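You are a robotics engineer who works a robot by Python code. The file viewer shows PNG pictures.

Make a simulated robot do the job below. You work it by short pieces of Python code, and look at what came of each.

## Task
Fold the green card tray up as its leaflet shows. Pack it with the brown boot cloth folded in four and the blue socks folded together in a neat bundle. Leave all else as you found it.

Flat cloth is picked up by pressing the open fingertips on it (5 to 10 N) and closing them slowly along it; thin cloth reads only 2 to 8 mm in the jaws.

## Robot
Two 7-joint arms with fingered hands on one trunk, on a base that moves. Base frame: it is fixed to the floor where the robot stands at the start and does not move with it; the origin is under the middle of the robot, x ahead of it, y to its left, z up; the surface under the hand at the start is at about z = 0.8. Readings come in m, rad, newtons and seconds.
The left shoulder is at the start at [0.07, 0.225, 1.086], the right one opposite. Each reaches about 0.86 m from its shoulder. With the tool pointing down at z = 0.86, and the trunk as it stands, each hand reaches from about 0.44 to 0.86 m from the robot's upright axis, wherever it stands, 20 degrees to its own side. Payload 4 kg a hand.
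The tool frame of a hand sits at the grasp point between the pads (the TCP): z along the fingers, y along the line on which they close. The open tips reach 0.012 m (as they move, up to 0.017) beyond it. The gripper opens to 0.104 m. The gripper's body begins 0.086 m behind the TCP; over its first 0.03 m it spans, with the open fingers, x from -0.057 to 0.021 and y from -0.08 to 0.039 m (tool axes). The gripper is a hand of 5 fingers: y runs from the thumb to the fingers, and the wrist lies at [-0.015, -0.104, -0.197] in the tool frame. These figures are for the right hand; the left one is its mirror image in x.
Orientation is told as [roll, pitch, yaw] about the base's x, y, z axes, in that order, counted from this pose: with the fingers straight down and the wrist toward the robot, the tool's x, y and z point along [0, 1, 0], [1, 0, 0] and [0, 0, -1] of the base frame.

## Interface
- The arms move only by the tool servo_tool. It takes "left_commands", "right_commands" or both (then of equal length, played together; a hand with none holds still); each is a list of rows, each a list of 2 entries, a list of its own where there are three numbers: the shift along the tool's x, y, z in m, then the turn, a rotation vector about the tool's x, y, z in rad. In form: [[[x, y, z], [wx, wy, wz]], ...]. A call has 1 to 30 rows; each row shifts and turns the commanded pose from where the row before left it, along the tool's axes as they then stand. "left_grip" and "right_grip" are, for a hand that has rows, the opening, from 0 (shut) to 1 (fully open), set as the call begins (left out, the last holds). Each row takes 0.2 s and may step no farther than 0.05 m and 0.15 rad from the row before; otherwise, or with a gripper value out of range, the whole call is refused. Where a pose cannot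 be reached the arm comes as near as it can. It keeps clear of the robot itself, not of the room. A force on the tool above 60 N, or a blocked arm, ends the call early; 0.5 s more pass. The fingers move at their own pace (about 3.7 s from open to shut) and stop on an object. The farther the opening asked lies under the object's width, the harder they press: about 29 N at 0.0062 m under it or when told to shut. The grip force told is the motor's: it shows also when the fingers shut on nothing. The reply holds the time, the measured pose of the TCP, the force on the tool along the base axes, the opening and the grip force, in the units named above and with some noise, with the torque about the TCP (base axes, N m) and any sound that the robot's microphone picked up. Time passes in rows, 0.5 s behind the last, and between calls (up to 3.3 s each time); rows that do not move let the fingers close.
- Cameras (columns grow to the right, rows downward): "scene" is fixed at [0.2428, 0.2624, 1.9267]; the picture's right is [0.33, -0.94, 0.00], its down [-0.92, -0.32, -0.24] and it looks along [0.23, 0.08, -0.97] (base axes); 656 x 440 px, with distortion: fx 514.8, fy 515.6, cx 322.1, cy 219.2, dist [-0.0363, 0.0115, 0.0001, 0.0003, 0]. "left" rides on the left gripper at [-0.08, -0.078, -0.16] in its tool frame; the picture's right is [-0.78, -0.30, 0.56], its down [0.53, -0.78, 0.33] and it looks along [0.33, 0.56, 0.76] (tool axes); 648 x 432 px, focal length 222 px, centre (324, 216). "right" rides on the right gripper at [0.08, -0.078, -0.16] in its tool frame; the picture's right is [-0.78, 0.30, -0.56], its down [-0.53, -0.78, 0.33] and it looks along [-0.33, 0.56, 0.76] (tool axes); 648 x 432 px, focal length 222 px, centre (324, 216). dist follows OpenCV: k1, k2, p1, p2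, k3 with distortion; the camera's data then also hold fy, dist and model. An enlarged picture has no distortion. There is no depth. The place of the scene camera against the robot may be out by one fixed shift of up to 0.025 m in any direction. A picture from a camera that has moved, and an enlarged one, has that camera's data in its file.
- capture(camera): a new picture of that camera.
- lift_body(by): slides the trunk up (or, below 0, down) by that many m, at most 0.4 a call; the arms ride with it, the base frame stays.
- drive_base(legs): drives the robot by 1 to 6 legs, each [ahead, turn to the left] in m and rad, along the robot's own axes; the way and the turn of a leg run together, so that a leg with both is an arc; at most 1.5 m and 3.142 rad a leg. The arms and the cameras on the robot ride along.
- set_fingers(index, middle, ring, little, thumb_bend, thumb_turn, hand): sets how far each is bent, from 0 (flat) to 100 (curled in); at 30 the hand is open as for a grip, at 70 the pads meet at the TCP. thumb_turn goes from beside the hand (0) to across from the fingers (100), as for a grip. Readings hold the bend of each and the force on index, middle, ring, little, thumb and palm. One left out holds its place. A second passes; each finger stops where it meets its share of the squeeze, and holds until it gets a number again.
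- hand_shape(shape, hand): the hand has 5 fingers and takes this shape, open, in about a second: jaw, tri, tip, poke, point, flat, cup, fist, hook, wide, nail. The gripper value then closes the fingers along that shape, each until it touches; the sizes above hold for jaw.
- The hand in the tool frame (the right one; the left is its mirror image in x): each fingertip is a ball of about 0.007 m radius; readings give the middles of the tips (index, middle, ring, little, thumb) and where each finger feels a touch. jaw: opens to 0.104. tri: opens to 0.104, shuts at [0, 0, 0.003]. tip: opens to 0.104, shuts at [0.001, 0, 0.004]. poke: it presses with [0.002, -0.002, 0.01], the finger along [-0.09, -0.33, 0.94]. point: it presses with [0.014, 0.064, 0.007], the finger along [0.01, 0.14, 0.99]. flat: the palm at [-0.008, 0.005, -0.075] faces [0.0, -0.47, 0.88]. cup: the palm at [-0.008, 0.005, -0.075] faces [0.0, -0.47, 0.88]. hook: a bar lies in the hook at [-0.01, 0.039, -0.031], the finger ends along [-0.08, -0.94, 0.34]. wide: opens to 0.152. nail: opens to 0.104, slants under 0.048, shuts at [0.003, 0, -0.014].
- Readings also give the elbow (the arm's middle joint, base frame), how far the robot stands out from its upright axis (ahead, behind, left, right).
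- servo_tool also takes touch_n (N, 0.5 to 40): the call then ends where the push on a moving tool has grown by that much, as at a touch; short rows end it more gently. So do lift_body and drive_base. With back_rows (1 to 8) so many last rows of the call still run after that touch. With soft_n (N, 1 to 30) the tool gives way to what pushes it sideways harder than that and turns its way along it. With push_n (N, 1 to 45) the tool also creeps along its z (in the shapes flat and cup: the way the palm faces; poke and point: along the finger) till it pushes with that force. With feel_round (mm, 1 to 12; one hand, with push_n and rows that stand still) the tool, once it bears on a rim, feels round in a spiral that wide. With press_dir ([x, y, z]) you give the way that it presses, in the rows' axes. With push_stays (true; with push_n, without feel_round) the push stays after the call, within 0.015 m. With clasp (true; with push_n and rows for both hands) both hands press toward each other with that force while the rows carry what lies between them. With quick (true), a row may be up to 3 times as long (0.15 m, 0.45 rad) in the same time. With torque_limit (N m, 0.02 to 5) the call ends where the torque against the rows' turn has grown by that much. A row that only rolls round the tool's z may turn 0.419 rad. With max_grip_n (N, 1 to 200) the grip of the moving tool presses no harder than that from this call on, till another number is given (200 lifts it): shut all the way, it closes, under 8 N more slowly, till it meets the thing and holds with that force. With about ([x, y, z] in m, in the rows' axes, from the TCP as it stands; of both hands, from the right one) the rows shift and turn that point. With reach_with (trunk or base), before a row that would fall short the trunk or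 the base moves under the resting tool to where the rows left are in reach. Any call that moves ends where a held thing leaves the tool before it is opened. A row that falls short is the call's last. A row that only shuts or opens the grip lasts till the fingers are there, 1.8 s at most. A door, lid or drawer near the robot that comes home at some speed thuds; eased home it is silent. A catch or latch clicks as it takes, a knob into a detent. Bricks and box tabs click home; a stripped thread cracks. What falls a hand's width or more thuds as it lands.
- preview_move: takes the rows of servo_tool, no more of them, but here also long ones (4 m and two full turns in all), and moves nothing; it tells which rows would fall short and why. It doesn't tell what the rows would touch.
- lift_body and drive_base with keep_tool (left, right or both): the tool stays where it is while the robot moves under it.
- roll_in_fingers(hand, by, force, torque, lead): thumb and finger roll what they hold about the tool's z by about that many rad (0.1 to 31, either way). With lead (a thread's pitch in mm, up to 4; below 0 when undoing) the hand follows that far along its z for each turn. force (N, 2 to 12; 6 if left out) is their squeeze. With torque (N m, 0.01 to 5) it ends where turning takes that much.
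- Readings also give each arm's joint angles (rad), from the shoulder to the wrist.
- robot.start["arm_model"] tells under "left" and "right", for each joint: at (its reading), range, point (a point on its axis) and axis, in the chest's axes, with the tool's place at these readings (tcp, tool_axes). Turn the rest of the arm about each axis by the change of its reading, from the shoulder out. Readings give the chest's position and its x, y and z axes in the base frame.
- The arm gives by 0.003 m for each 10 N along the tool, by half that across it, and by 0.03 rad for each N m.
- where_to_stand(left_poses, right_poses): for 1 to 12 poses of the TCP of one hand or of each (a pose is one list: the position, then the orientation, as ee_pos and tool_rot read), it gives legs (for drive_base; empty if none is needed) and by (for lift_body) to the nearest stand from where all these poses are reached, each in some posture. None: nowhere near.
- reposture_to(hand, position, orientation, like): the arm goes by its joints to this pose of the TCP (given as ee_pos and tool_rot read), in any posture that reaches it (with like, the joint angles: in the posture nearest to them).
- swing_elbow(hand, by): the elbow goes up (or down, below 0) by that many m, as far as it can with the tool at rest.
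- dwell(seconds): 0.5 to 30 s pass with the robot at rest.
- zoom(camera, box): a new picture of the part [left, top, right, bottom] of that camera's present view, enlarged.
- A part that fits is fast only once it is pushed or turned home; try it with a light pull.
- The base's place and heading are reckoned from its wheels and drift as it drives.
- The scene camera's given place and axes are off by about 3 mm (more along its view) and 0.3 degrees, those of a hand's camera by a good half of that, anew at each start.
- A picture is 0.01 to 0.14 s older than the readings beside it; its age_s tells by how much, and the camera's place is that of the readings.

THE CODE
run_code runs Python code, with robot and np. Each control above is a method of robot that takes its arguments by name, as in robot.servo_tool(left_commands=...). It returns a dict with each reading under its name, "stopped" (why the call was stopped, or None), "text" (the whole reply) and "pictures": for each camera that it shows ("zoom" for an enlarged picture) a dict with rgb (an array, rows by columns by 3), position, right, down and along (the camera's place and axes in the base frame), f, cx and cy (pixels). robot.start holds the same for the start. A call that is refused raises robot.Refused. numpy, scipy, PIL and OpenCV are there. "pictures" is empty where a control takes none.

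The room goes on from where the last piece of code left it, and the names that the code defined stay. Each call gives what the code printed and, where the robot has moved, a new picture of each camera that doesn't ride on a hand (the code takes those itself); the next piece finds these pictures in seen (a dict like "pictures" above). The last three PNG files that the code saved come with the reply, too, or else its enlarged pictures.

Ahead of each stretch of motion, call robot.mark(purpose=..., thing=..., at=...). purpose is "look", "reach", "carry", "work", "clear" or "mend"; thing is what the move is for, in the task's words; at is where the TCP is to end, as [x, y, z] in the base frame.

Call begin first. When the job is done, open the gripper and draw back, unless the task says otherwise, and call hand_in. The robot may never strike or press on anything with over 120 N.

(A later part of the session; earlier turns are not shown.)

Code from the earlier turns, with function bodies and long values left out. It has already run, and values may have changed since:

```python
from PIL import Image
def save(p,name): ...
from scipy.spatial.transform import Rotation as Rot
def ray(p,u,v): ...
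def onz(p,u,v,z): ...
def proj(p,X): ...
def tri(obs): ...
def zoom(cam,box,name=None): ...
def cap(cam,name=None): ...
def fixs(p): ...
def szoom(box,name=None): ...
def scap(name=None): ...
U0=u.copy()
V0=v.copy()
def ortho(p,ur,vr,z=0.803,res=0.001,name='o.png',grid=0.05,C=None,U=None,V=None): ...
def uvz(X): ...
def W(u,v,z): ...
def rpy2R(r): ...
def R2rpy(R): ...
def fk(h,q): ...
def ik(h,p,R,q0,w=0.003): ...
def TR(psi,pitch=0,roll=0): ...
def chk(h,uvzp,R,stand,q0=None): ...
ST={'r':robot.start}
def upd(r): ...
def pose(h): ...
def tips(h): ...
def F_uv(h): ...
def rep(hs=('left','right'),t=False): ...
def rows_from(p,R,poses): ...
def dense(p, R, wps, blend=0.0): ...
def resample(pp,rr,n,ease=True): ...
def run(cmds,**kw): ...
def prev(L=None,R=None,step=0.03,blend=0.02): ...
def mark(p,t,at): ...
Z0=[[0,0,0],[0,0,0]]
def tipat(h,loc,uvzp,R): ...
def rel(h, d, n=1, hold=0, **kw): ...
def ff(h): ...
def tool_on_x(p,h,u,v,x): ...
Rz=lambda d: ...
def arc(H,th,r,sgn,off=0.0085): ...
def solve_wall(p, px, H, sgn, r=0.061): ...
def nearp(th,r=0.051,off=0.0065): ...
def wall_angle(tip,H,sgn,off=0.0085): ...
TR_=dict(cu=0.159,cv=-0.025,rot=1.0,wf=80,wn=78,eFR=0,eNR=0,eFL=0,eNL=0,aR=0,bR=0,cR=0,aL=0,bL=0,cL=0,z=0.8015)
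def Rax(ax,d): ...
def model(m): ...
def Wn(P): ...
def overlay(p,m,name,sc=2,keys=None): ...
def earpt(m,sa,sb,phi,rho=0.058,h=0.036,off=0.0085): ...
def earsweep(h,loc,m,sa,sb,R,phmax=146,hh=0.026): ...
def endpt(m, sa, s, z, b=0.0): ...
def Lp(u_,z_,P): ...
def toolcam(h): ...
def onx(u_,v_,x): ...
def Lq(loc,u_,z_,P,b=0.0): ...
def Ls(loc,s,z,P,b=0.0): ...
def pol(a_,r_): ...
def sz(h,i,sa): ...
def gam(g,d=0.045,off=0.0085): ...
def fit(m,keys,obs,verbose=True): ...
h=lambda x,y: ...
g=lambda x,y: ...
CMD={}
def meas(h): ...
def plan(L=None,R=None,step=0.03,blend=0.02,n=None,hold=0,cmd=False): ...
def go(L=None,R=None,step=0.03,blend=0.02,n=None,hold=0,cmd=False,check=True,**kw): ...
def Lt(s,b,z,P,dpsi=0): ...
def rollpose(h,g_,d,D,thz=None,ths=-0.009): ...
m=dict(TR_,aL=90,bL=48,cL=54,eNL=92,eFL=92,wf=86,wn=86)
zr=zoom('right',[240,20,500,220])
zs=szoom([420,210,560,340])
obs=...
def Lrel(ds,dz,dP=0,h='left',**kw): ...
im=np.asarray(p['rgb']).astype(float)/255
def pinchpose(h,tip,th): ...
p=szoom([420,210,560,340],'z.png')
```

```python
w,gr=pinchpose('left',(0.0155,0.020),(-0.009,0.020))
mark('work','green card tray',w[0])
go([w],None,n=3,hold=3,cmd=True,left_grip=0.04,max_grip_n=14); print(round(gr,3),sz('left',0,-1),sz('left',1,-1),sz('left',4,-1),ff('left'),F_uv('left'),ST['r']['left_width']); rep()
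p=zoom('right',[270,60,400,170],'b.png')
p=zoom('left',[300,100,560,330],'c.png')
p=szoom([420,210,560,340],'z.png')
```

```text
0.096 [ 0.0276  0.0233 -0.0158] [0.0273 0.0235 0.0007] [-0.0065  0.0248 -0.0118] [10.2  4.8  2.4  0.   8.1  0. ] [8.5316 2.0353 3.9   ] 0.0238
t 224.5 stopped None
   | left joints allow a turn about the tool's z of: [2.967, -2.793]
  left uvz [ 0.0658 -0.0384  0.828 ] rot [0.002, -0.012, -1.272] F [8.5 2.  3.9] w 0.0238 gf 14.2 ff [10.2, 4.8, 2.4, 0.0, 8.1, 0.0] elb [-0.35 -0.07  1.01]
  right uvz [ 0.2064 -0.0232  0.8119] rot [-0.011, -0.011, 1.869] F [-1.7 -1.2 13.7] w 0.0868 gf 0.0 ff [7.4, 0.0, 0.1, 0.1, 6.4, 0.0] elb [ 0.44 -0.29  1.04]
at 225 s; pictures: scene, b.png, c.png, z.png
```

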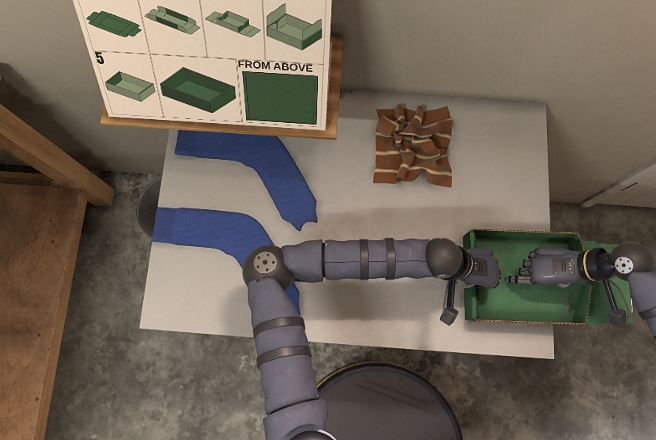

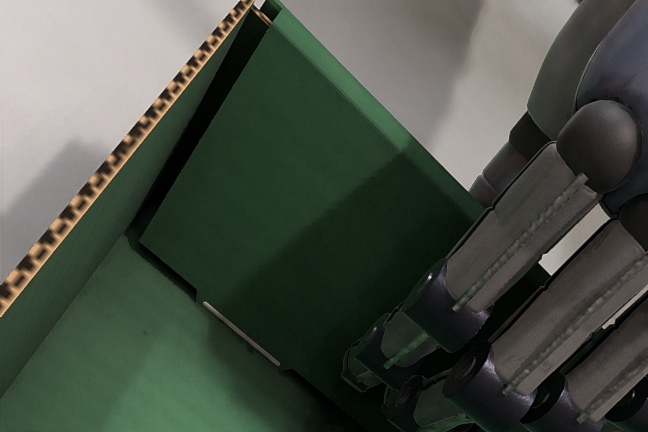

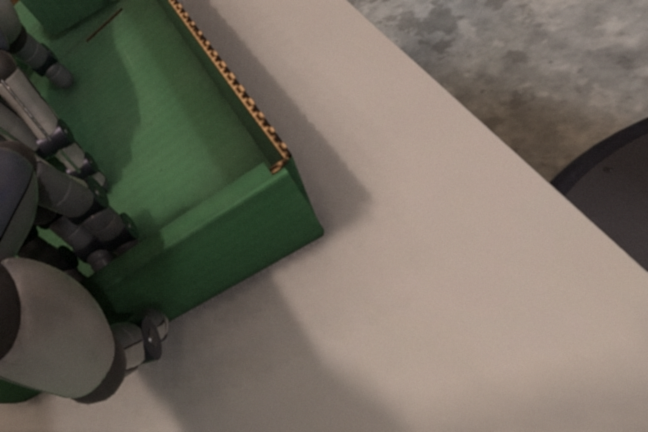

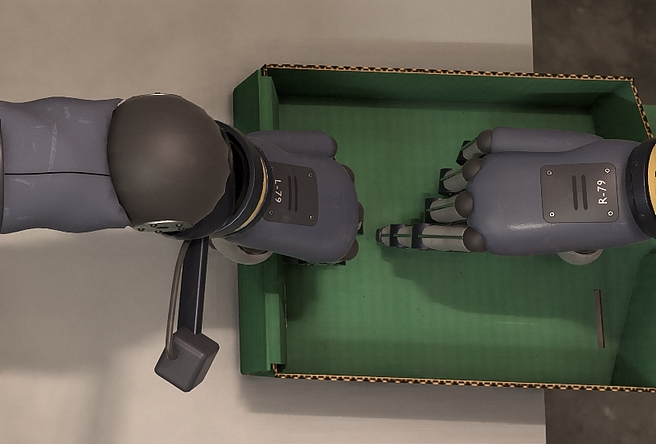

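```python
Lrel(0.001,0.004,dP=3,n=3,hold=3,left_grip=0.02,max_grip_n=24); print(sz('left',0,-1),sz('left',1,-1),sz('left',4,-1),ff('left'),F_uv('left'),ST['r']['left_width']); rep()
p=zoom('right',[270,60,400,170],'b.png')
p=szoom([420,210,560,340],'z.png')
```

```text
[ 0.0188  0.0242 -0.015 ] [0.0189 0.0237 0.0006] [-0.0066  0.0243 -0.0119] [ 9.9  3.8  0.3  0.3 15.6  0. ] [ 0.4908  0.2812 -3.2   ] 0.018
t 228.8 stopped None
   | left joints allow a turn about the tool's z of: [2.967, -2.793]
  left uvz [ 0.0627 -0.0382  0.8275] rot [0.0, -0.054, -1.278] F [ 0.5  0.3 -3.2] w 0.018 gf 24.0 ff [9.9, 3.8, 0.3, 0.3, 15.6, 0.0] elb [-0.36 -0.07  1.01]
  right uvz [ 0.2058 -0.0229  0.8118] rot [-0.009, -0.011, 1.869] F [-1.  -1.  13.6] w 0.0846 gf 0.0 ff [7.4, 0.0, 0.0, 0.0, 6.3, 0.0] elb [ 0.44 -0.29  1.04]
at 229 s; pictures: scene, b.png, z.png
```

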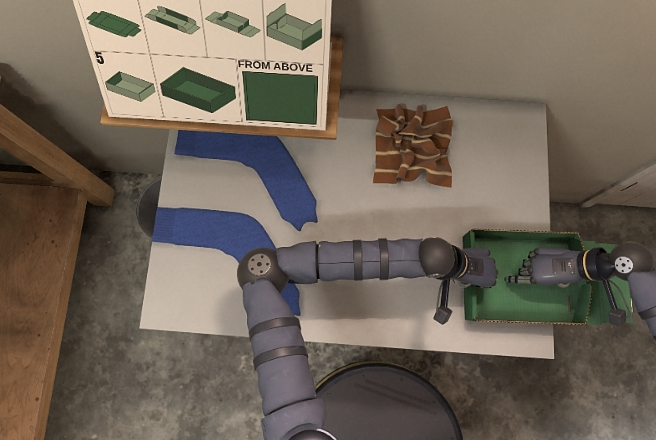

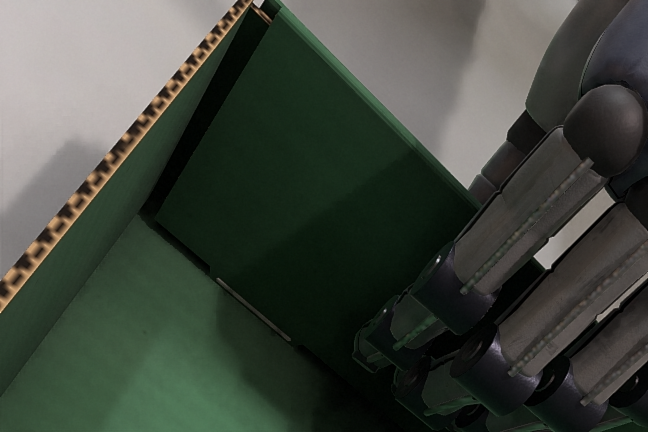

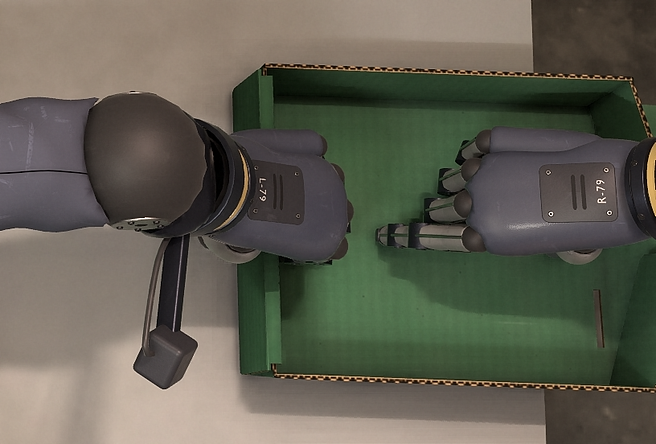

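```python
def bright(p,name,gn=2.2,gm=0.6):
    im=np.asarray(p['rgb']).astype(float)/255;Image.fromarray((np.clip(im*gn,0,1)**gm*255).astype(np.uint8)).save(name)
p=zoom('right',[295,110,360,160]);bright(p,'b.png',3)
M=model(TR_)
for z in (0.0015,0.004):
    print(z,[np.round(proj(p,W(*endpt(TR_,-1,s,z,b=-0.066)))[0]) for s in (0.0055,0.0095,0.0135)],[np.round(proj(p,W(*endpt(TR_,-1,s,z,b=-0.030)))[0]) for s in (0.0055,0.0095,0.0135)])
print(ST['r']['text'])
```

```text
0.0015 [array([149., 127.]), array([139., 144.]), array([129., 160.])] [array([353., 301.]), array([346., 318.]), array([338., 335.])]
0.004 [array([159., 115.]), array([149., 131.]), array([139., 148.])] [array([364., 291.]), array([356., 308.]), array([348., 325.])]
clock: 228.8
left_ee_pos: [0.4784, 0.0124, 0.8275]
left_tool_rot: [0.0, -0.054, -1.278]
left_wrist_force: [0.4, -0.4, -3.2]
left_mean force: [2.04, -2.71, -2.3]
left_wrist_torque: [0.33, 0.04, -0.24]
left_width: 0.018
left_gripper_force: 24.0
left_shape: jaw
left_bend: [65.0, 65.0, 64.0, 66.0, 65.0, 100.0]
left_finger forces: [9.9, 3.8, 0.3, 0.3, 15.6, 0.0]
left_fingertips: [[-0.0044, 0.0151, 0.0026], [0.0112, 0.0151, 0.0031], [0.0271, 0.0157, -0.0015], [0.0425, 0.0139, -0.0126], [-0.0014, -0.0103, 0.0011]]
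left_touch: [[-0.0048, 0.0098, 0.0028], [0.0112, 0.0102, 0.003], [0.0263, 0.0097, -0.0008], [0.042, 0.0089, -0.0114], [-0.0014, -0.0051, 0.0014]]
left_joint angles: [1.267, 0.651, -1.407, 1.887, 1.391, -0.925, -0.087]
left_elbow: [0.333, 0.409, 1.007]
right_ee_pos: [0.5306, -0.1217, 0.8118]
right_tool_rot: [-0.009, -0.011, 1.869]
right_wrist_force: [-1.2, 0.7, 13.6]
right_mean force: [-1.86, 0.73, 13.66]
right_still pressing with: 14
right_wrist_torque: [-0.05, -0.33, 0.07]
right_width: 0.0846
right_gripper_force: 0.0
right_shape: nail
right_bend: [36.0, 93.0, 95.0, 96.0, 38.0, 97.0]
right_finger forces: [7.4, 0.0, 0.0, 0.0, 6.3, 0.0]
right_fingertips: [[0.0011, 0.051, 0.0035], [-0.0094, -0.0038, -0.0471], [-0.0252, -0.0076, -0.0555], [-0.0367, -0.0078, -0.0621], [0.0029, -0.0563, 0.0022]]
right_touch: [[0.0043, 0.0573, 0.0101], -, -, -, [0.001, -0.0611, 0.0094]]
right_joint angles: [1.405, 0.675, -1.553, 1.421, 2.079, -1.21, -1.271]
right_elbow: [0.337, -0.415, 1.042]
left joints allow a turn about the tool's z of: [2.967, -2.793]
trunk travel left (down, up): [-0.581, 0.359]
robot x, y, heading: [0.0011, -0.001, 0.0]
stands out: [0.63, 0.27, 0.48, 0.48]
chest position: [-0.001, 0.0004, 1.086]
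chest axes: [[1.0, 0.0003, 0.0011], [-0.0003, 1.0, -0.0003], [-0.0011, 0.0003, 1.0]]
at 231 s; pictures: b.png
```

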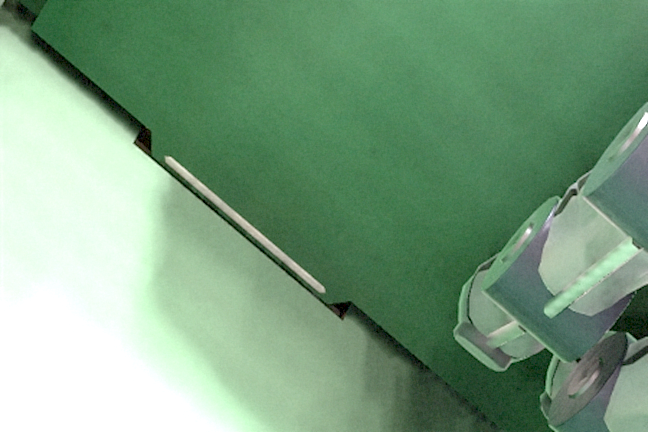

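```python
mark('work','green card tray',CMD['left'][0]-[0,0,0.008])
Lrel(-0.001,-0.009,dP=-5,n=4,hold=2); print(sz('left',0,-1),sz('left',1,-1),sz('left',4,-1),ff('left'),F_uv('left'),ST['r']['left_width']); rep()
p=zoom('right',[295,110,360,160]);bright(p,'b.png',3)
p=zoom('right',[240,20,500,220],'c.png')
```

```text
[ 0.0136  0.0226 -0.0153] [0.0152 0.0227 0.0004] [-0.0044  0.0246 -0.0108] [12.   4.6  0.4  1.4 20.9  0. ] [-2.8927 -1.4941 12.    ] 0.0104
t 232.5 stopped None
   | left joints allow a turn about the tool's z of: [2.967, -2.793]
  left uvz [ 0.0623 -0.0375  0.8267] rot [0.003, 0.024, -1.274] F [-2.9 -1.5 12. ] w 0.0104 gf 24.0 ff [12.0, 4.6, 0.4, 1.4, 20.9, 0.0] elb [-0.34 -0.07  1.01]
  right uvz [ 0.2059 -0.0236  0.8119] rot [-0.011, -0.014, 1.869] F [-0.6  0.5 13.1] w 0.0868 gf 0.2 ff [7.5, 0.0, 0.0, 0.0, 5.3, 0.0] elb [ 0.44 -0.29  1.04]
at 233 s; pictures: scene, b.png, c.png
```

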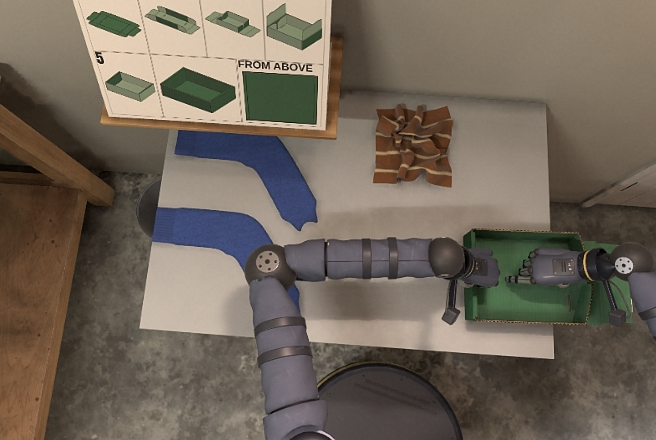

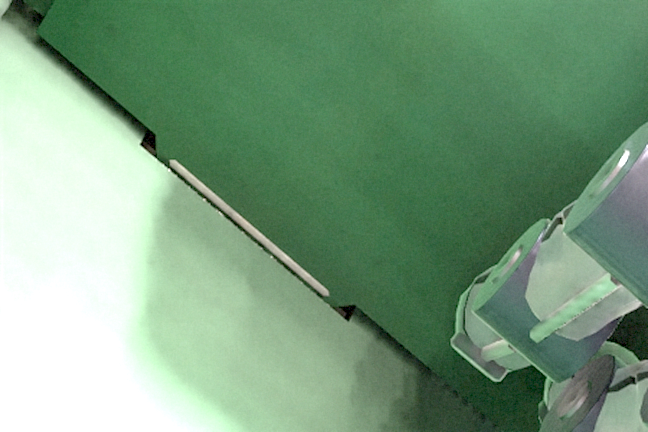

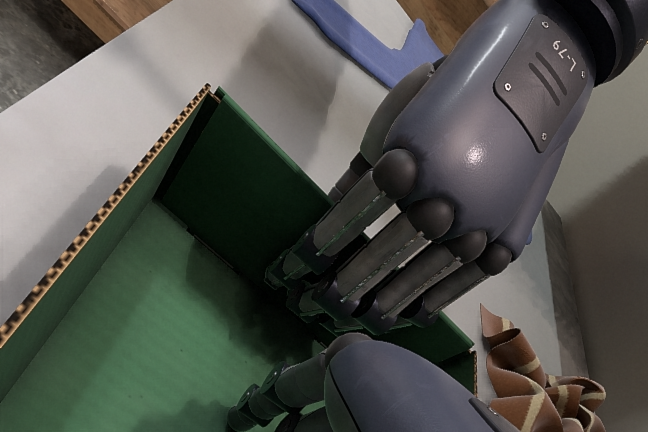

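```python
Lrel(-0.002,-0.005,dP=-4,n=3,hold=2); print(sz('left',0,-1),sz('left',1,-1),sz('left',4,-1),ff('left'),F_uv('left'),ST['r']['left_width']); rep()
p=zoom('right',[295,110,360,160]);bright(p,'b.png',3)
p=szoom([455,215,510,335],'z.png')
print([k for k in ST['r'].keys() if not k.startswith(('left','right'))])
```

```text
[ 0.0137  0.0214 -0.0156] [0.0135 0.0211 0.0002] [-0.0049  0.0246 -0.0105] [13.3  4.4  1.9  1.4 21.3  0. ] [-0.1036 -1.5262 17.3   ] 0.0101
t 236.3 stopped None
   | left joints allow a turn about the tool's z of: [2.793, -2.967]
   | heard: click, click
  left uvz [ 0.0625 -0.0378  0.8261] rot [0.002, 0.085, -1.278] F [-0.1 -1.5 17.3] w 0.0101 gf 23.9 ff [13.3, 4.4, 1.9, 1.4, 21.3, 0.0] elb [-0.33 -0.06  1.02]
  right uvz [ 0.206  -0.0234  0.8118] rot [-0.012, -0.012, 1.866] F [-1.7  1.5 13.9] w 0.0853 gf 0.0 ff [7.4, 0.0, 0.0, 0.0, 6.1, 0.0] elb [ 0.44 -0.29  1.04]
['stopped', 'text', 'clock', 'trunk travel left (down, up)', 'robot x, y, heading', 'stands out', 'chest position', 'chest axes', 'heard', 'pictures']
at 237 s; pictures: scene, b.png, z.png
```

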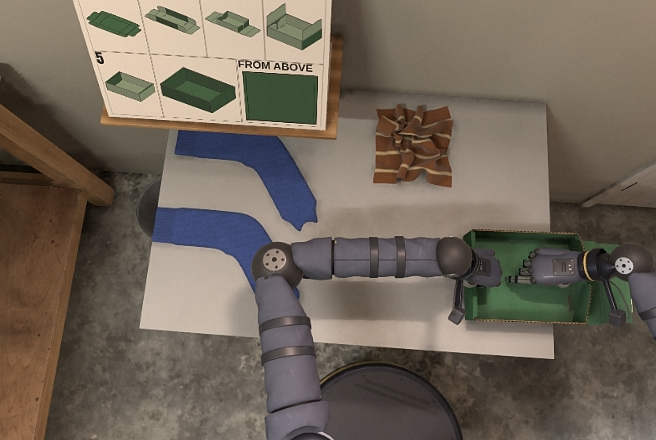

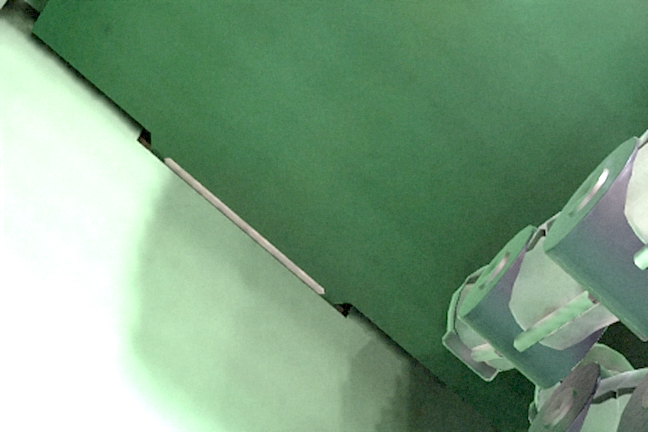

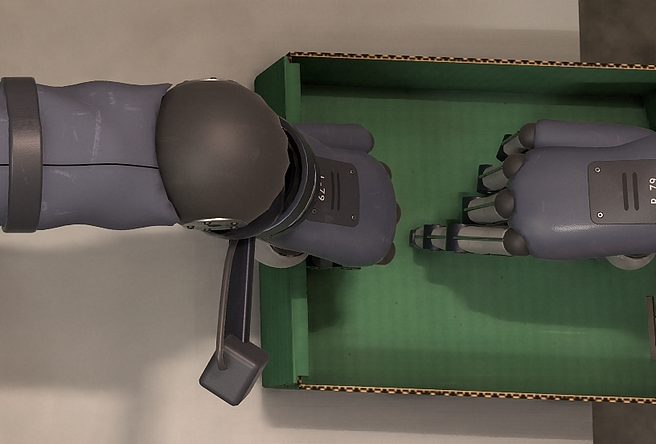

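```python
pL,RL=meas('left'); pR,RR=meas('right')
CMD['right']=(pR-np.array([0,0,0.006]),RR)
mark('clear','green card tray',pR+[0,0,0.085])
go([(pL-np.array([0,0,0.0005]),RL)],[(pR+np.array([0,0,0.085]),RR)],step=0.02,cmd=True,max_grip_n=12); rep()
pL,RL=meas('left'); CMD['right']=meas('right')
c_old=W(TR_['cu'],TR_['cv'],0.8);c_new=W(0.045,-0.06,0.8);Q=Rz(-TR_['rot'])
tL=c_new+Q@(pL-c_old)
TRn=dict(TR_,cu=0.045,cv=-0.06,rot=0.0,wf=88,wn=88,aL=90,bL=90,cL=90,eNL=90,eFL=90)
tR=W(*endpt(TRn,1,-0.035,0.089))
mark('carry','green card tray',tL)
go([(tL,Q@RL)],[(tR,TR(0,0))],step=0.018,right_grip=1.0); rep(t=True)
TR_=TRn
zs=szoom([370,220,600,370]);overlay(zs,TR_,'z.png')
zr=cap('right');overlay(zr,TR_,'b.png')
```

```text
t 238.7 stopped None
   | left joints allow a turn about the tool's z of: [2.094, -2.793]
   | right joints allow a turn about the tool's z of: [3.84, -1.92]
  left uvz [ 0.0633 -0.0359  0.8275] rot [0.0, 0.082, -1.278] F [ 0.3 -0.9  4.1] w 0.0079 gf 12.6 ff [6.3, 1.7, 0.8, 0.5, 9.6, 0.0] elb [-0.33 -0.06  1.02]
  right uvz [ 0.2076 -0.0234  0.8945] rot [-0.004, -0.005, 1.869] F [ 0.1 -1.2 -0.7] w 0.1001 gf 0.1 ff [0.0, 0.1, 0.0, 0.1, 0.0, 0.0] elb [ 0.44 -0.29  1.08]
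t 244.0 stopped None
   | left joints allow a turn about the tool's z of: [3.142, -2.618]
   | right joints allow a turn about the tool's z of: [2.443, -3.84]
  left uvz [-0.068  -0.0683  0.8273] rot [0.007, 0.075, -1.307] F [3.6 1.7 5.3] w 0.0079 gf 12.0 ff [7.9, 2.4, 0.4, 0.2, 8.7, 0.0] elb [-0.46 -0.13  1.03]
    tips [[-0.0567, -0.0733, 0.8219], [-0.0579, -0.0578, 0.8239], [-0.0572, -0.0408, 0.8274], [-0.0589, -0.0261, 0.8389], [-0.0761, -0.0685, 0.8248]]
  right uvz [ 0.1978 -0.0595  0.89  ] rot [0.003, 0.002, 0.264] F [-0.7 -1.1  1.2] w 0.1001 gf 0.0 ff [0.0, 0.1, 0.0, 0.1, 0.0, 0.0] elb [ 0.47 -0.33  1.12]
    tips [[0.1977, -0.0063, 0.886], [0.2074, -0.0632, 0.9371], [0.2232, -0.067, 0.9454], [0.2347, -0.0672, 0.952], [0.1977, -0.1189, 0.8881]]
at 244 s; pictures: scene, z.png, b.png
```

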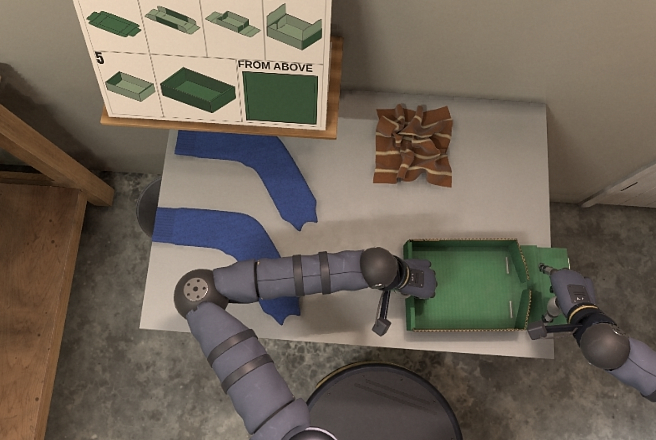

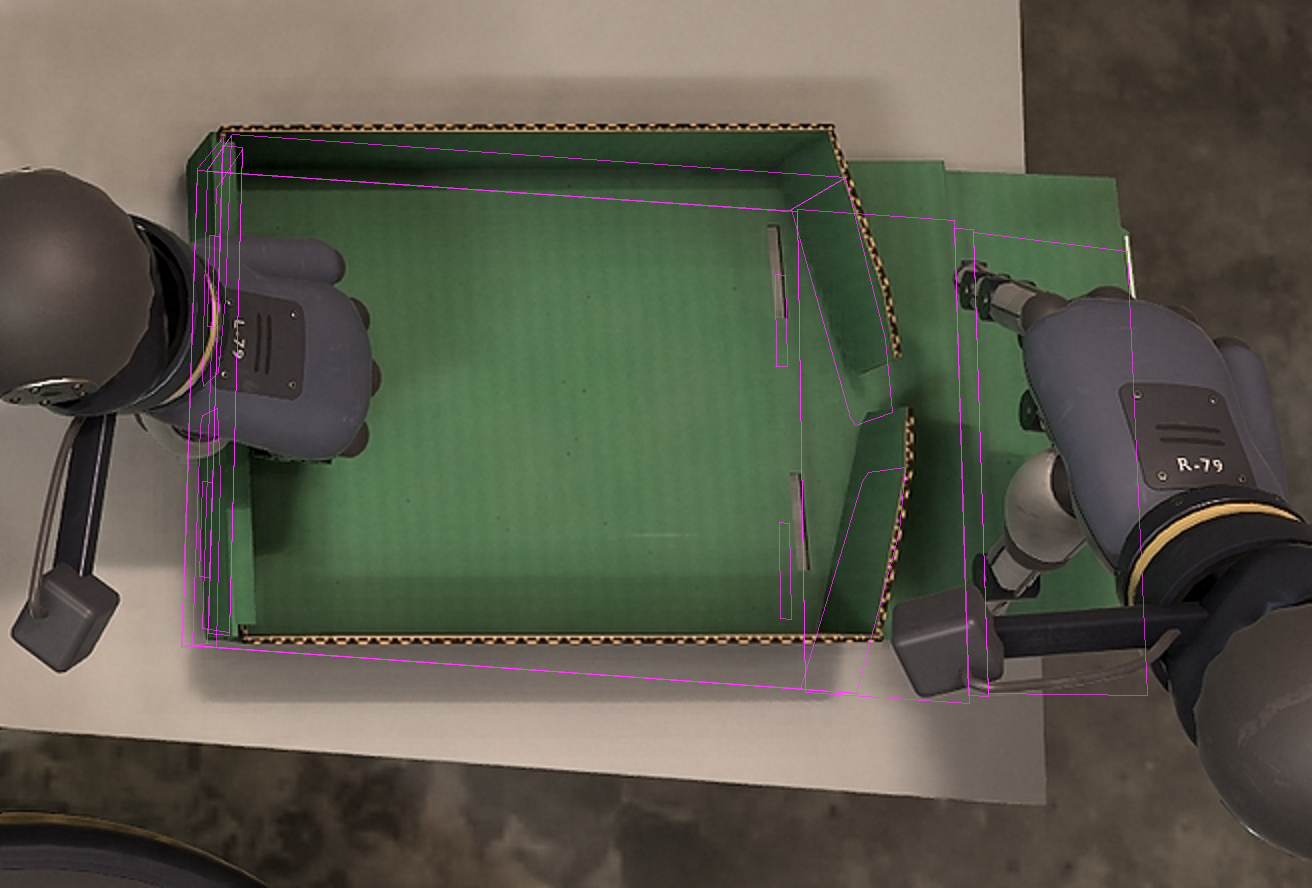

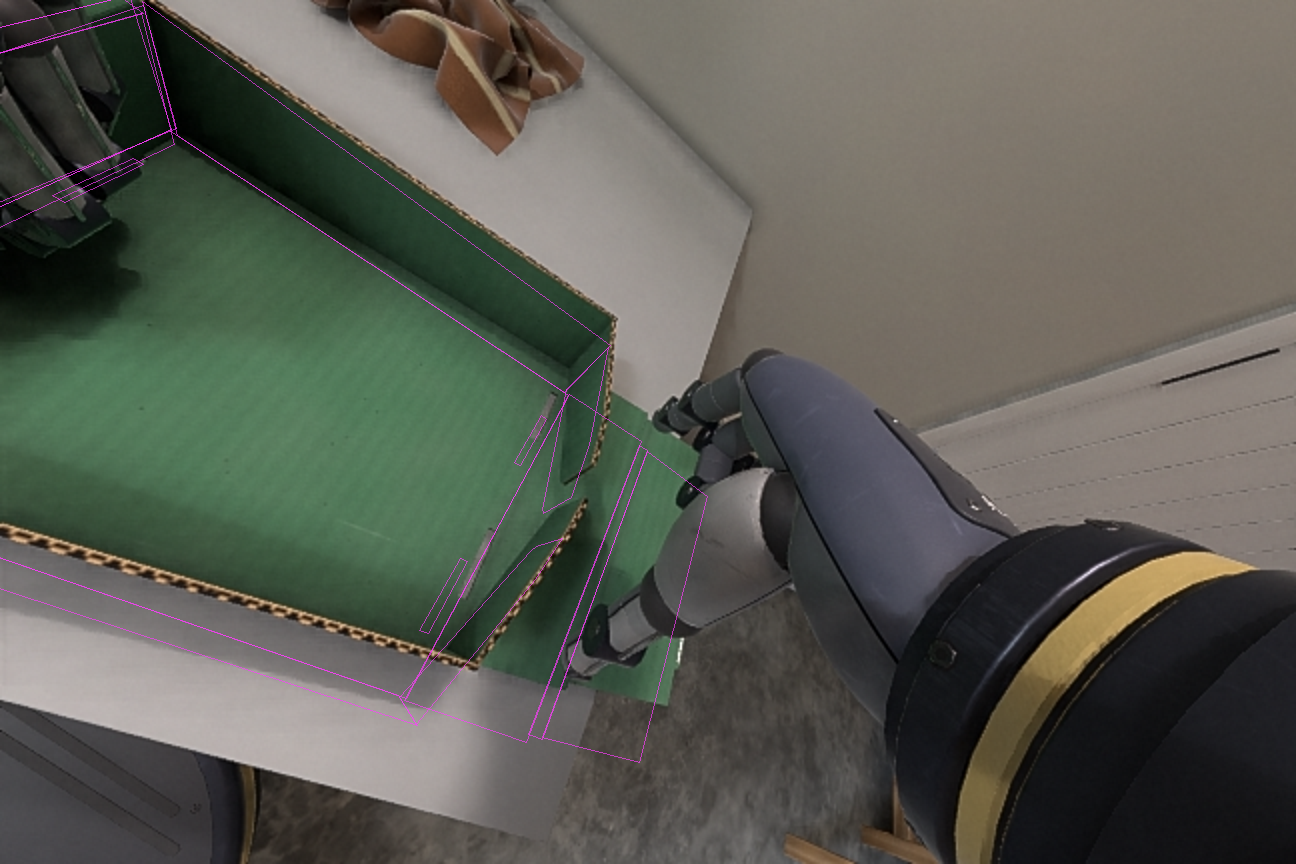

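```python
obs=[(zs,'wallF',3,h(220,131)),(zs,'wallF',2,h(832,128)),(zs,'wallN',2,h(881,638)),(zs,'wallN',3,h(241,640)),(zs,'slot11',3,h(768,226)),(zs,'slot11',1,h(788,319)),(zs,'slot1-1',0,h(791,474)),(zs,'slot1-1',2,h(809,569)),(zs,'innerR',1,h(1115,178)),(zs,'earFR',3,h(897,356)),(zs,'earNR',3,h(910,409)),
(zr,'wallF',2,h(613,318)),(zr,'wallN',2,h(476,667)),(zr,'innerR',2,h(669,705)),(zr,'earNR',3,h(585,501))]
TR_=fit(dict(TR_,rot=4,cv=-0.05),['cu','cv','rot','wf','wn','eFR','eNR'],obs)
PSL=-90+TR_['rot']
pL,RL=meas('left')
mark('reach','green card tray',Lt(0.0755,-0.005,0.813,1.9)[0])
go([(pL+[0,0,0.003],RL)],None,n=2,left_grip=0.82,max_grip_n=200)
go([(pL+[0,0,0.06],RL),Lt(0.0755,-0.005,0.89,1.9),Lt(0.0755,-0.005,0.816,1.9)],None,step=0.022,blend=0.012)
upd(robot.servo_tool(left_commands=[Z0]*4,push_n=14,push_stays=True)); rep(t=True)
zs=szoom([370,220,600,370]);overlay(zs,TR_,'z.png')
zr=cap('right');overlay(zr,TR_,'b.png')
```

```text
{'cu': 0.0475, 'cv': -0.0492, 'rot': 4.3939, 'wf': 88.504, 'wn': 88.8753, 'eFR': 75.204, 'eNR': 72.9474} res mm [ 0.4  0.   0.1 -0.4  0.7 -0.8  1.7  0.1 -0.3  0.1 -0.8 -0.6 -0.3 -0.4  0.2 -0.3 -1.1 -0.4  0.   0.2  0.2 -0.2  0.8  0.6 -0.5  0.4 -1.8  0.9 -0.6
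  0.4]
t 249.5 stopped None
   | left joints allow a turn about the tool's z of: [3.142, -2.618]
  left uvz [ 0.0041 -0.0575  0.8145] rot [0.002, -0.016, -1.229] F [-3.   1.  16.6] w 0.0846 gf 6.6 ff [1.4, 0.2, 0.0, 0.0, 14.7, 0.0] elb [-0.41 -0.1   1.01]
    tips [[0.0488, -0.06, 0.8104], [0.0488, -0.0434, 0.8111], [0.0517, -0.0273, 0.8154], [0.0473, -0.0115, 0.8294], [-0.0451, -0.062, 0.8095]]
  right uvz [ 0.1969 -0.0604  0.8905] rot [0.002, 0.0, 0.265] F [-1.2 -2.   1.3] w 0.1001 gf 0.1 ff [0.1, 0.0, 0.0, 0.0, 0.0, 0.0] elb [ 0.47 -0.33  1.12]
    tips [[0.1967, -0.0072, 0.8866], [0.2064, -0.0642, 0.9376], [0.2222, -0.068, 0.9459], [0.2337, -0.0682, 0.9525], [0.1968, -0.1198, 0.8885]]
at 249 s; pictures: scene, z.png, b.png
```

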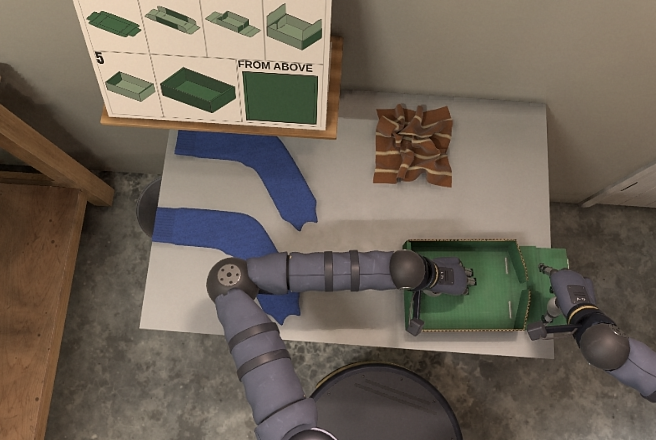

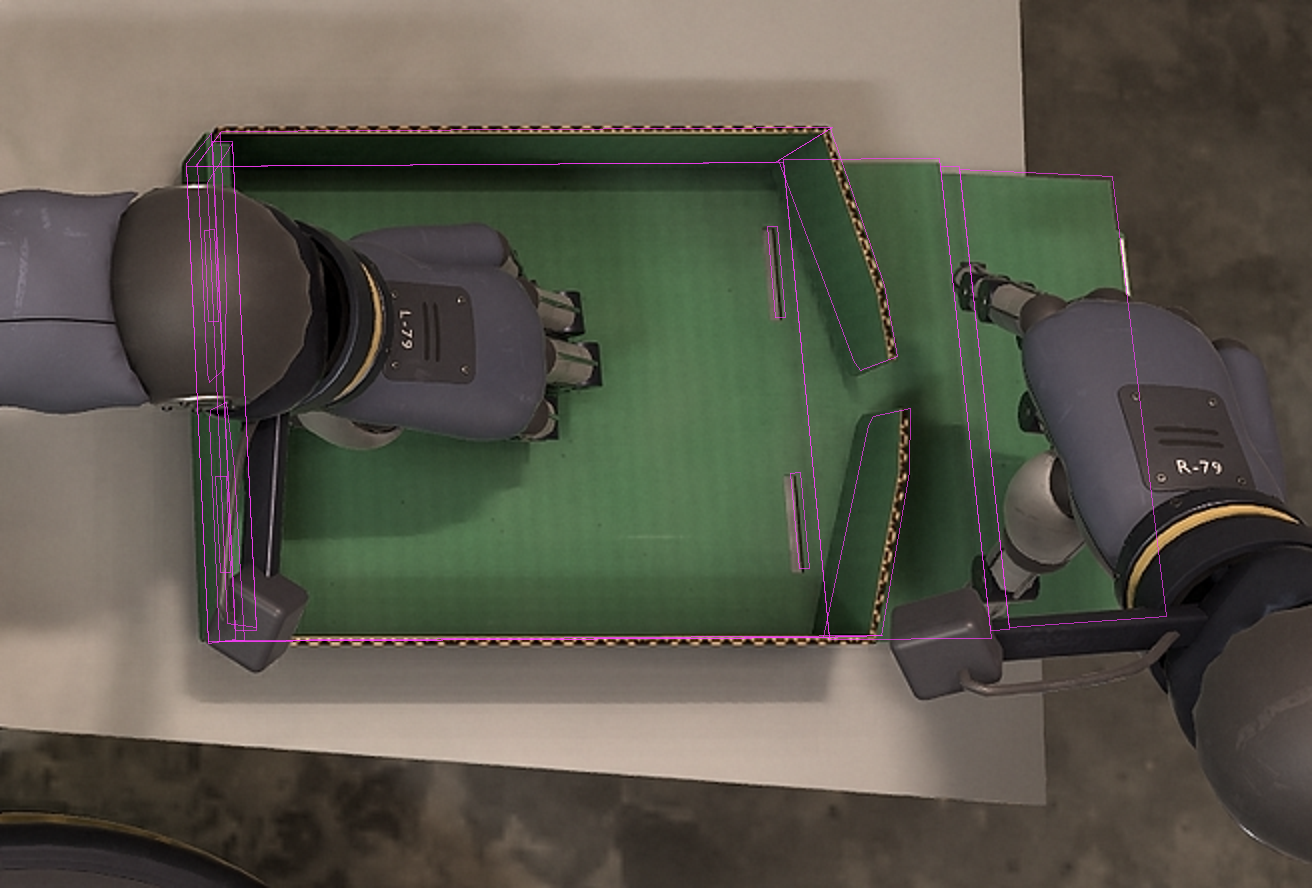

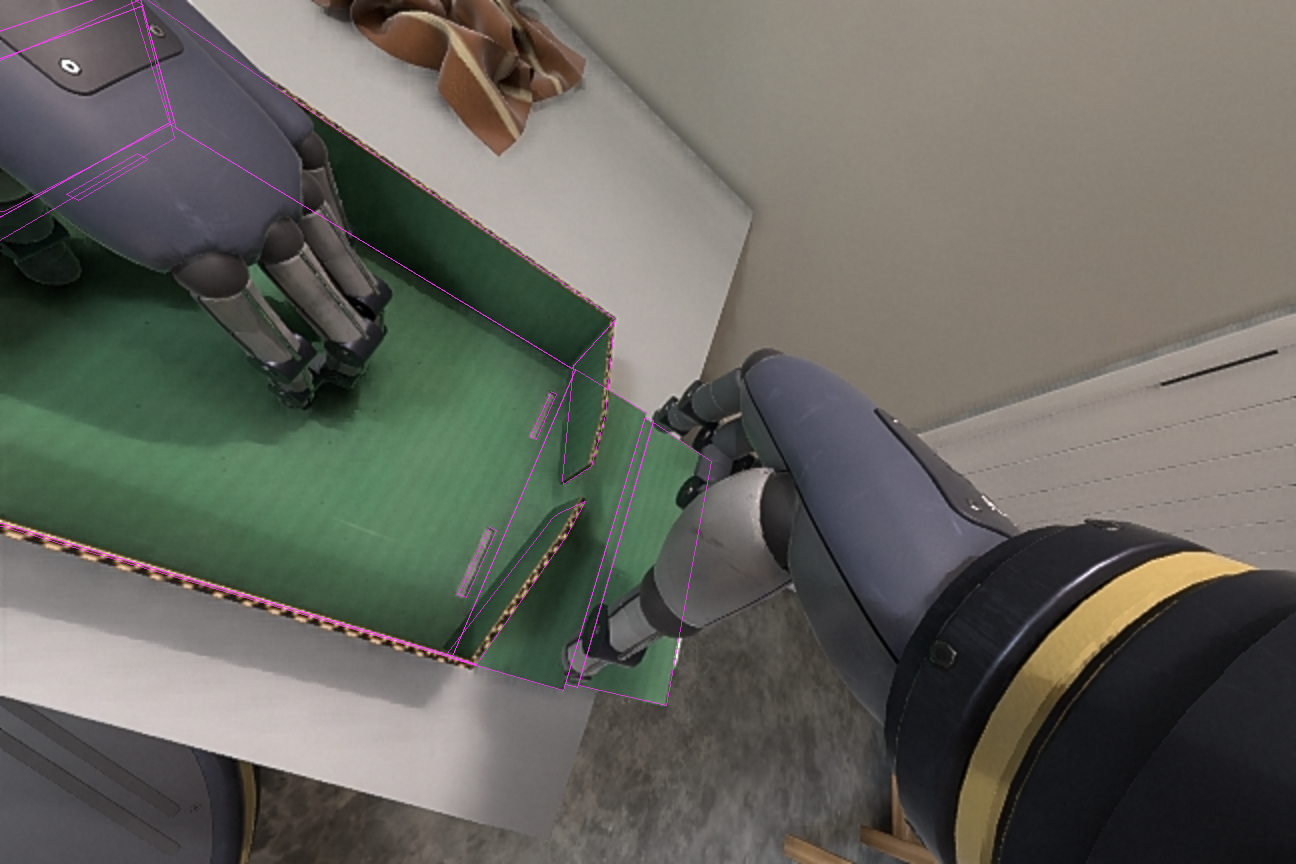

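```python
TR_.update(cu=0.0465,cv=-0.0492)
upd(robot.servo_tool(left_commands=[[[0,0,0],[0.0125,0,0]]]*2+[Z0],push_n=15,push_stays=True)); print(ff('left'))
ft=np.array(ST['r']['right_fingertips']);print(ft[[0,4]])
MIDP=(ft[0]+ft[4])/2
def Re2(s,z): return tipat('right',MIDP,endpt(TR_,1,s,z),TR(TR_['rot'],0))
mark('work','green card tray',Re2(0.067,0.034)[0])
go(None,[Re2(-0.032,0.05),Re2(-0.028,0.036),Re2(0.02,0.034),Re2(0.066,0.033)],step=0.013,blend=0.006,hold=3); rep(t=True)
zr=cap('right');overlay(zr,dict(TR_,eFR=158,eNR=158),'b.png',keys=['ear','wall'])
zs=szoom([400,230,580,350]);overlay(zs,dict(TR_,eFR=158,eNR=158),'z.png',keys=['ear','wall'])
```

```text
[0.1 7.1 0.  0.  6.3 0. ]
[[ 0.0002  0.0532  0.0039]
 [ 0.0001 -0.0594  0.002 ]]
t 254.8 stopped None
   | right joints allow a turn about the tool's z of: [1.92, -3.84]
  left uvz [ 0.0058 -0.0571  0.8139] rot [0.003, -0.012, -1.229] F [-1.2 -0.7 15.8] w 0.0835 gf 0.7 ff [0.1, 7.7, 0.0, 0.1, 7.3, 0.0] elb [-0.41 -0.1   1.01]
    tips [[0.0547, -0.0595, 0.8105], [0.0499, -0.0427, 0.8113], [0.0534, -0.027, 0.8147], [0.049, -0.0111, 0.8287], [-0.0457, -0.0603, 0.8102]]
  right uvz [ 0.0985 -0.0417  0.8367] rot [0.0, 0.007, 0.342] F [-0.2 -2.3  1.1] w 0.099 gf 0.0 ff [0.4, 0.0, 0.0, 0.1, 0.4, 0.1] elb [ 0.41 -0.25  1.09]
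    tips [[0.0935, 0.0183, 0.8343], [0.1081, -0.0444, 0.8838], [0.1241, -0.0469, 0.8923], [0.1356, -0.0462, 0.8989], [0.1029, -0.1009, 0.8351]]
at 255 s; pictures: scene, b.png, z.png
```

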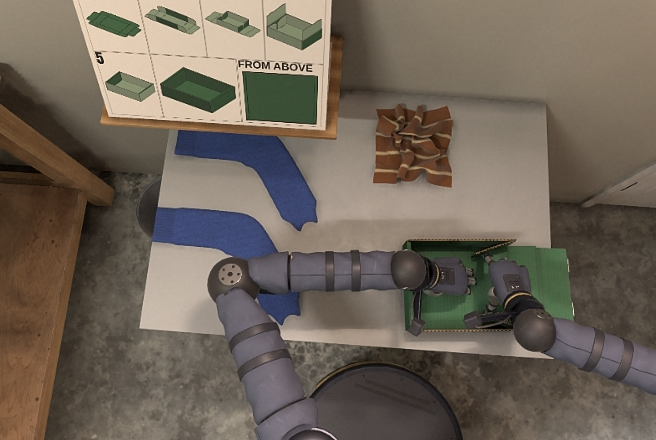

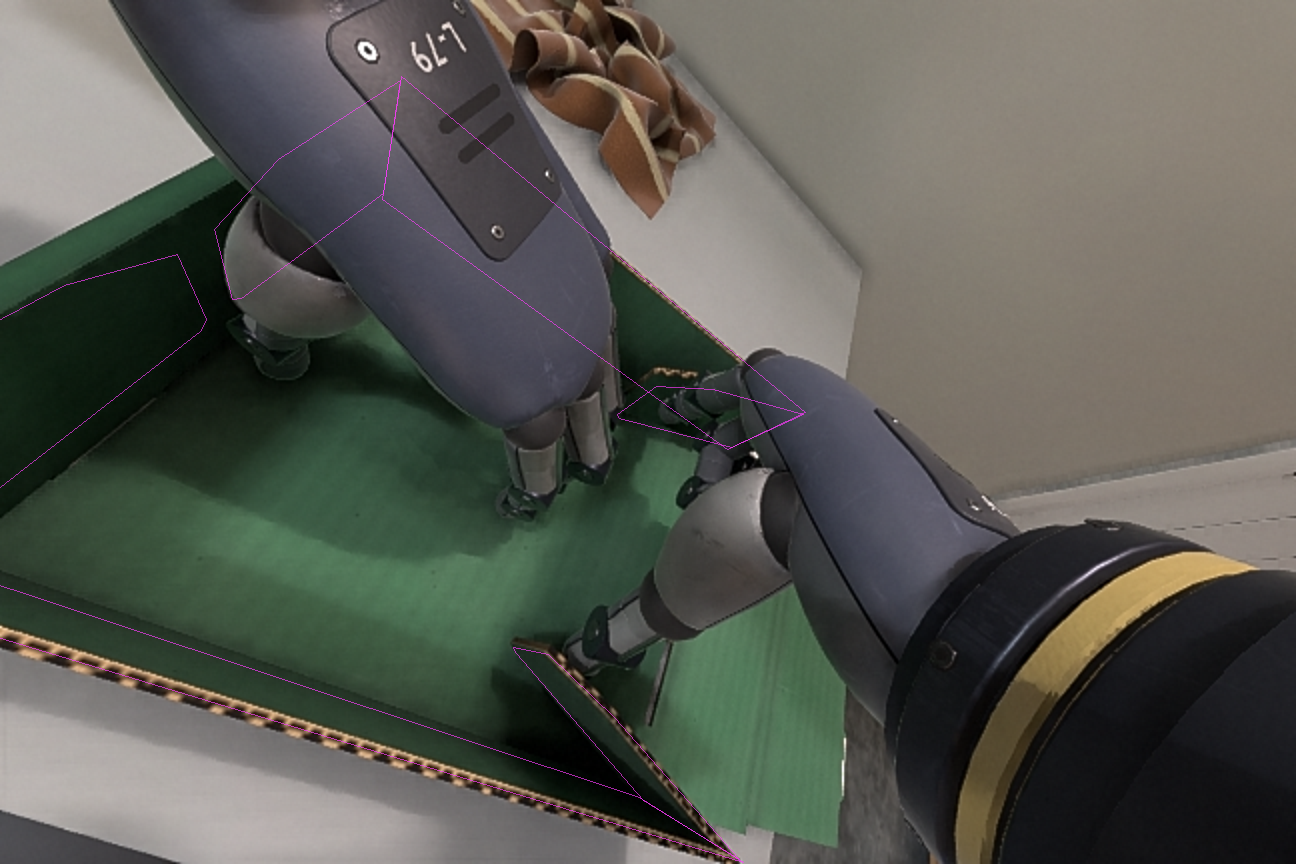

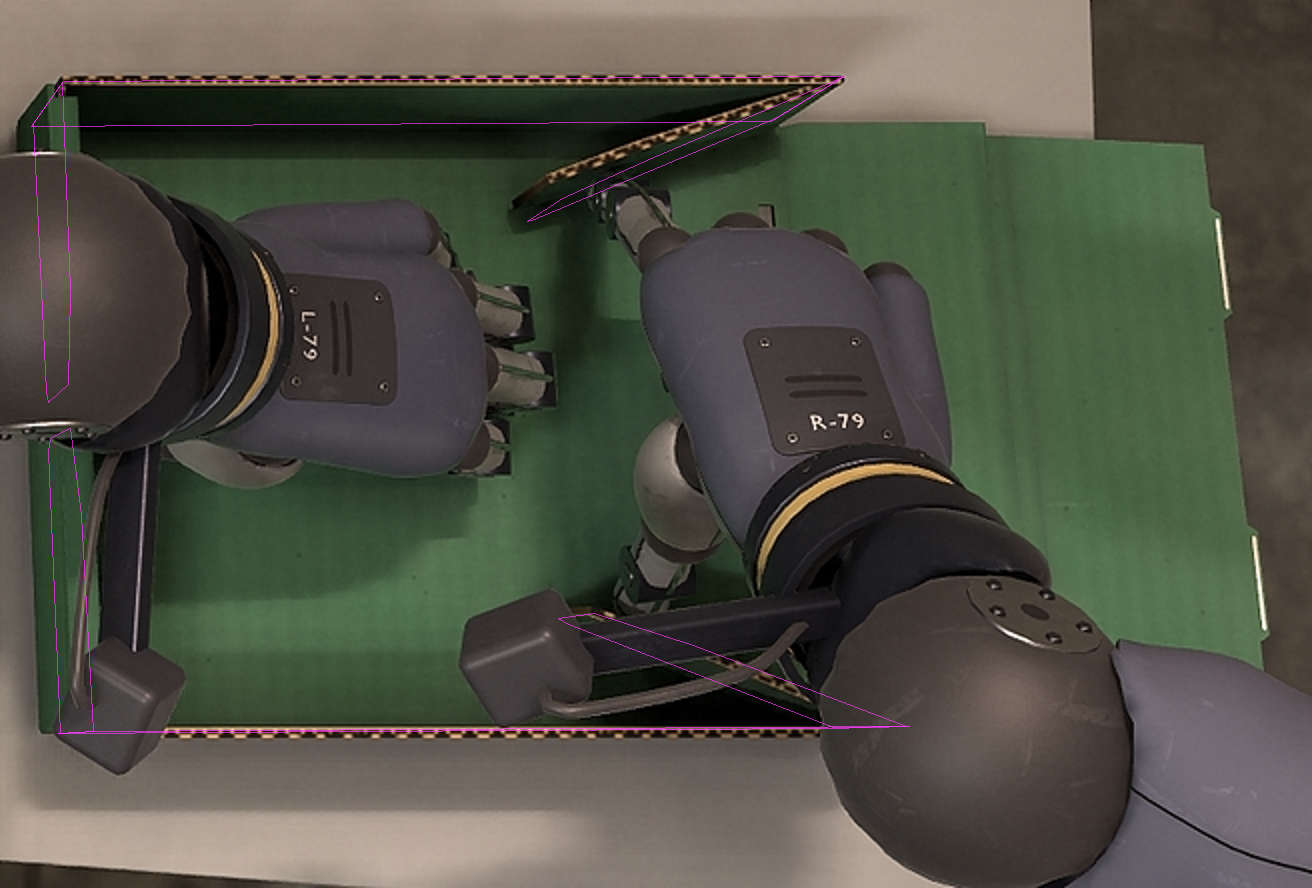

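```python
PSR=90+TR_['rot']
FO=np.array([-0.011,0.0595,0.004]);FTr=np.array([-0.0108,0.0345,0.0038])
def Rs(loc,s,z,P,dpsi=0,b=0.0): return tipat('right',loc,endpt(TR_,1,s,z,b=b),TR(PSR+dpsi,P))
wA=[Re2(0.02,0.034),Re2(-0.03,0.036),Rs(FO,-0.155,0.035,15,-25)]
wB=[Rs(FO,-0.155,-0.052,22,-14),Rs(FO,-0.111,-0.052,22,-10)]
wC=[Rs(FO,-0.113,-0.02,26,-6),Rs(FO,-0.111,0.015,30,-3),Rs(FO,*pol(25,0.111),33),Rs(FO,*pol(42,0.111),35)]
c=plan(None,wA+wB+wC,step=0.035,blend=0.01);print(len(c['right_commands']),robot.preview_move(**c)['text'])
```

```text
20 every row is in reach
right fingertips at the last pose, as now bent (base frame): [[0.521, -0.168, 0.877], [0.556, -0.241, 0.881], [0.574, -0.242, 0.886], [0.586, -0.243, 0.891], [0.554, -0.26, 0.809]]
at 255 s; pictures: scene
```

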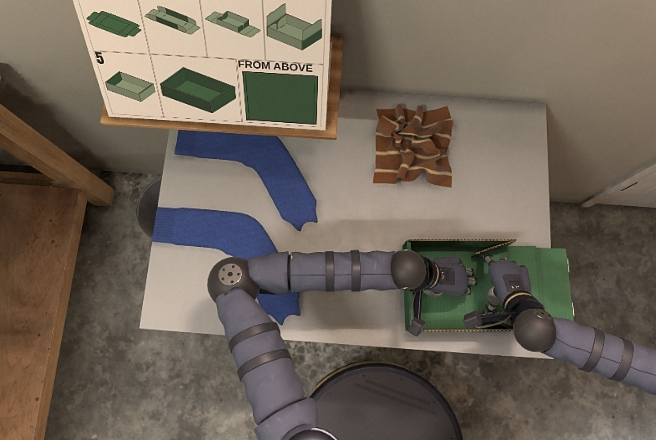

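```python
mark('reach','green card tray',wB[-1][0])
go(None,wA[:2],step=0.018,blend=0.005,cmd=True)
go(None,wA[2:],step=0.035,cmd=True)
upd(robot.hand_shape(shape='jaw',hand='right')); rep(['right'],t=True)
zs=szoom([400,230,580,350]);overlay(zs,dict(TR_,eFR=88,eNR=88),'z.png',keys=['ear','wall','innerR','slot'])
```

```text
t 260.0 stopped None
  right uvz [ 0.3704 -0.0579  0.8242] rot [-0.002, -0.257, 1.476] F [-1.  -0.5 -0.1] w 0.095 gf 0.0 ff [0.0, 0.0, 0.0, 0.0, 0.0, 0.0] elb [ 0.5  -0.4   1.05]
    tips [[0.3158, -0.0441, 0.8355], [0.326, -0.029, 0.8322], [0.3317, -0.0138, 0.8362], [0.3456, -0.0012, 0.8511], [0.4244, -0.0779, 0.8076]]
at 260 s; pictures: scene, z.png
```

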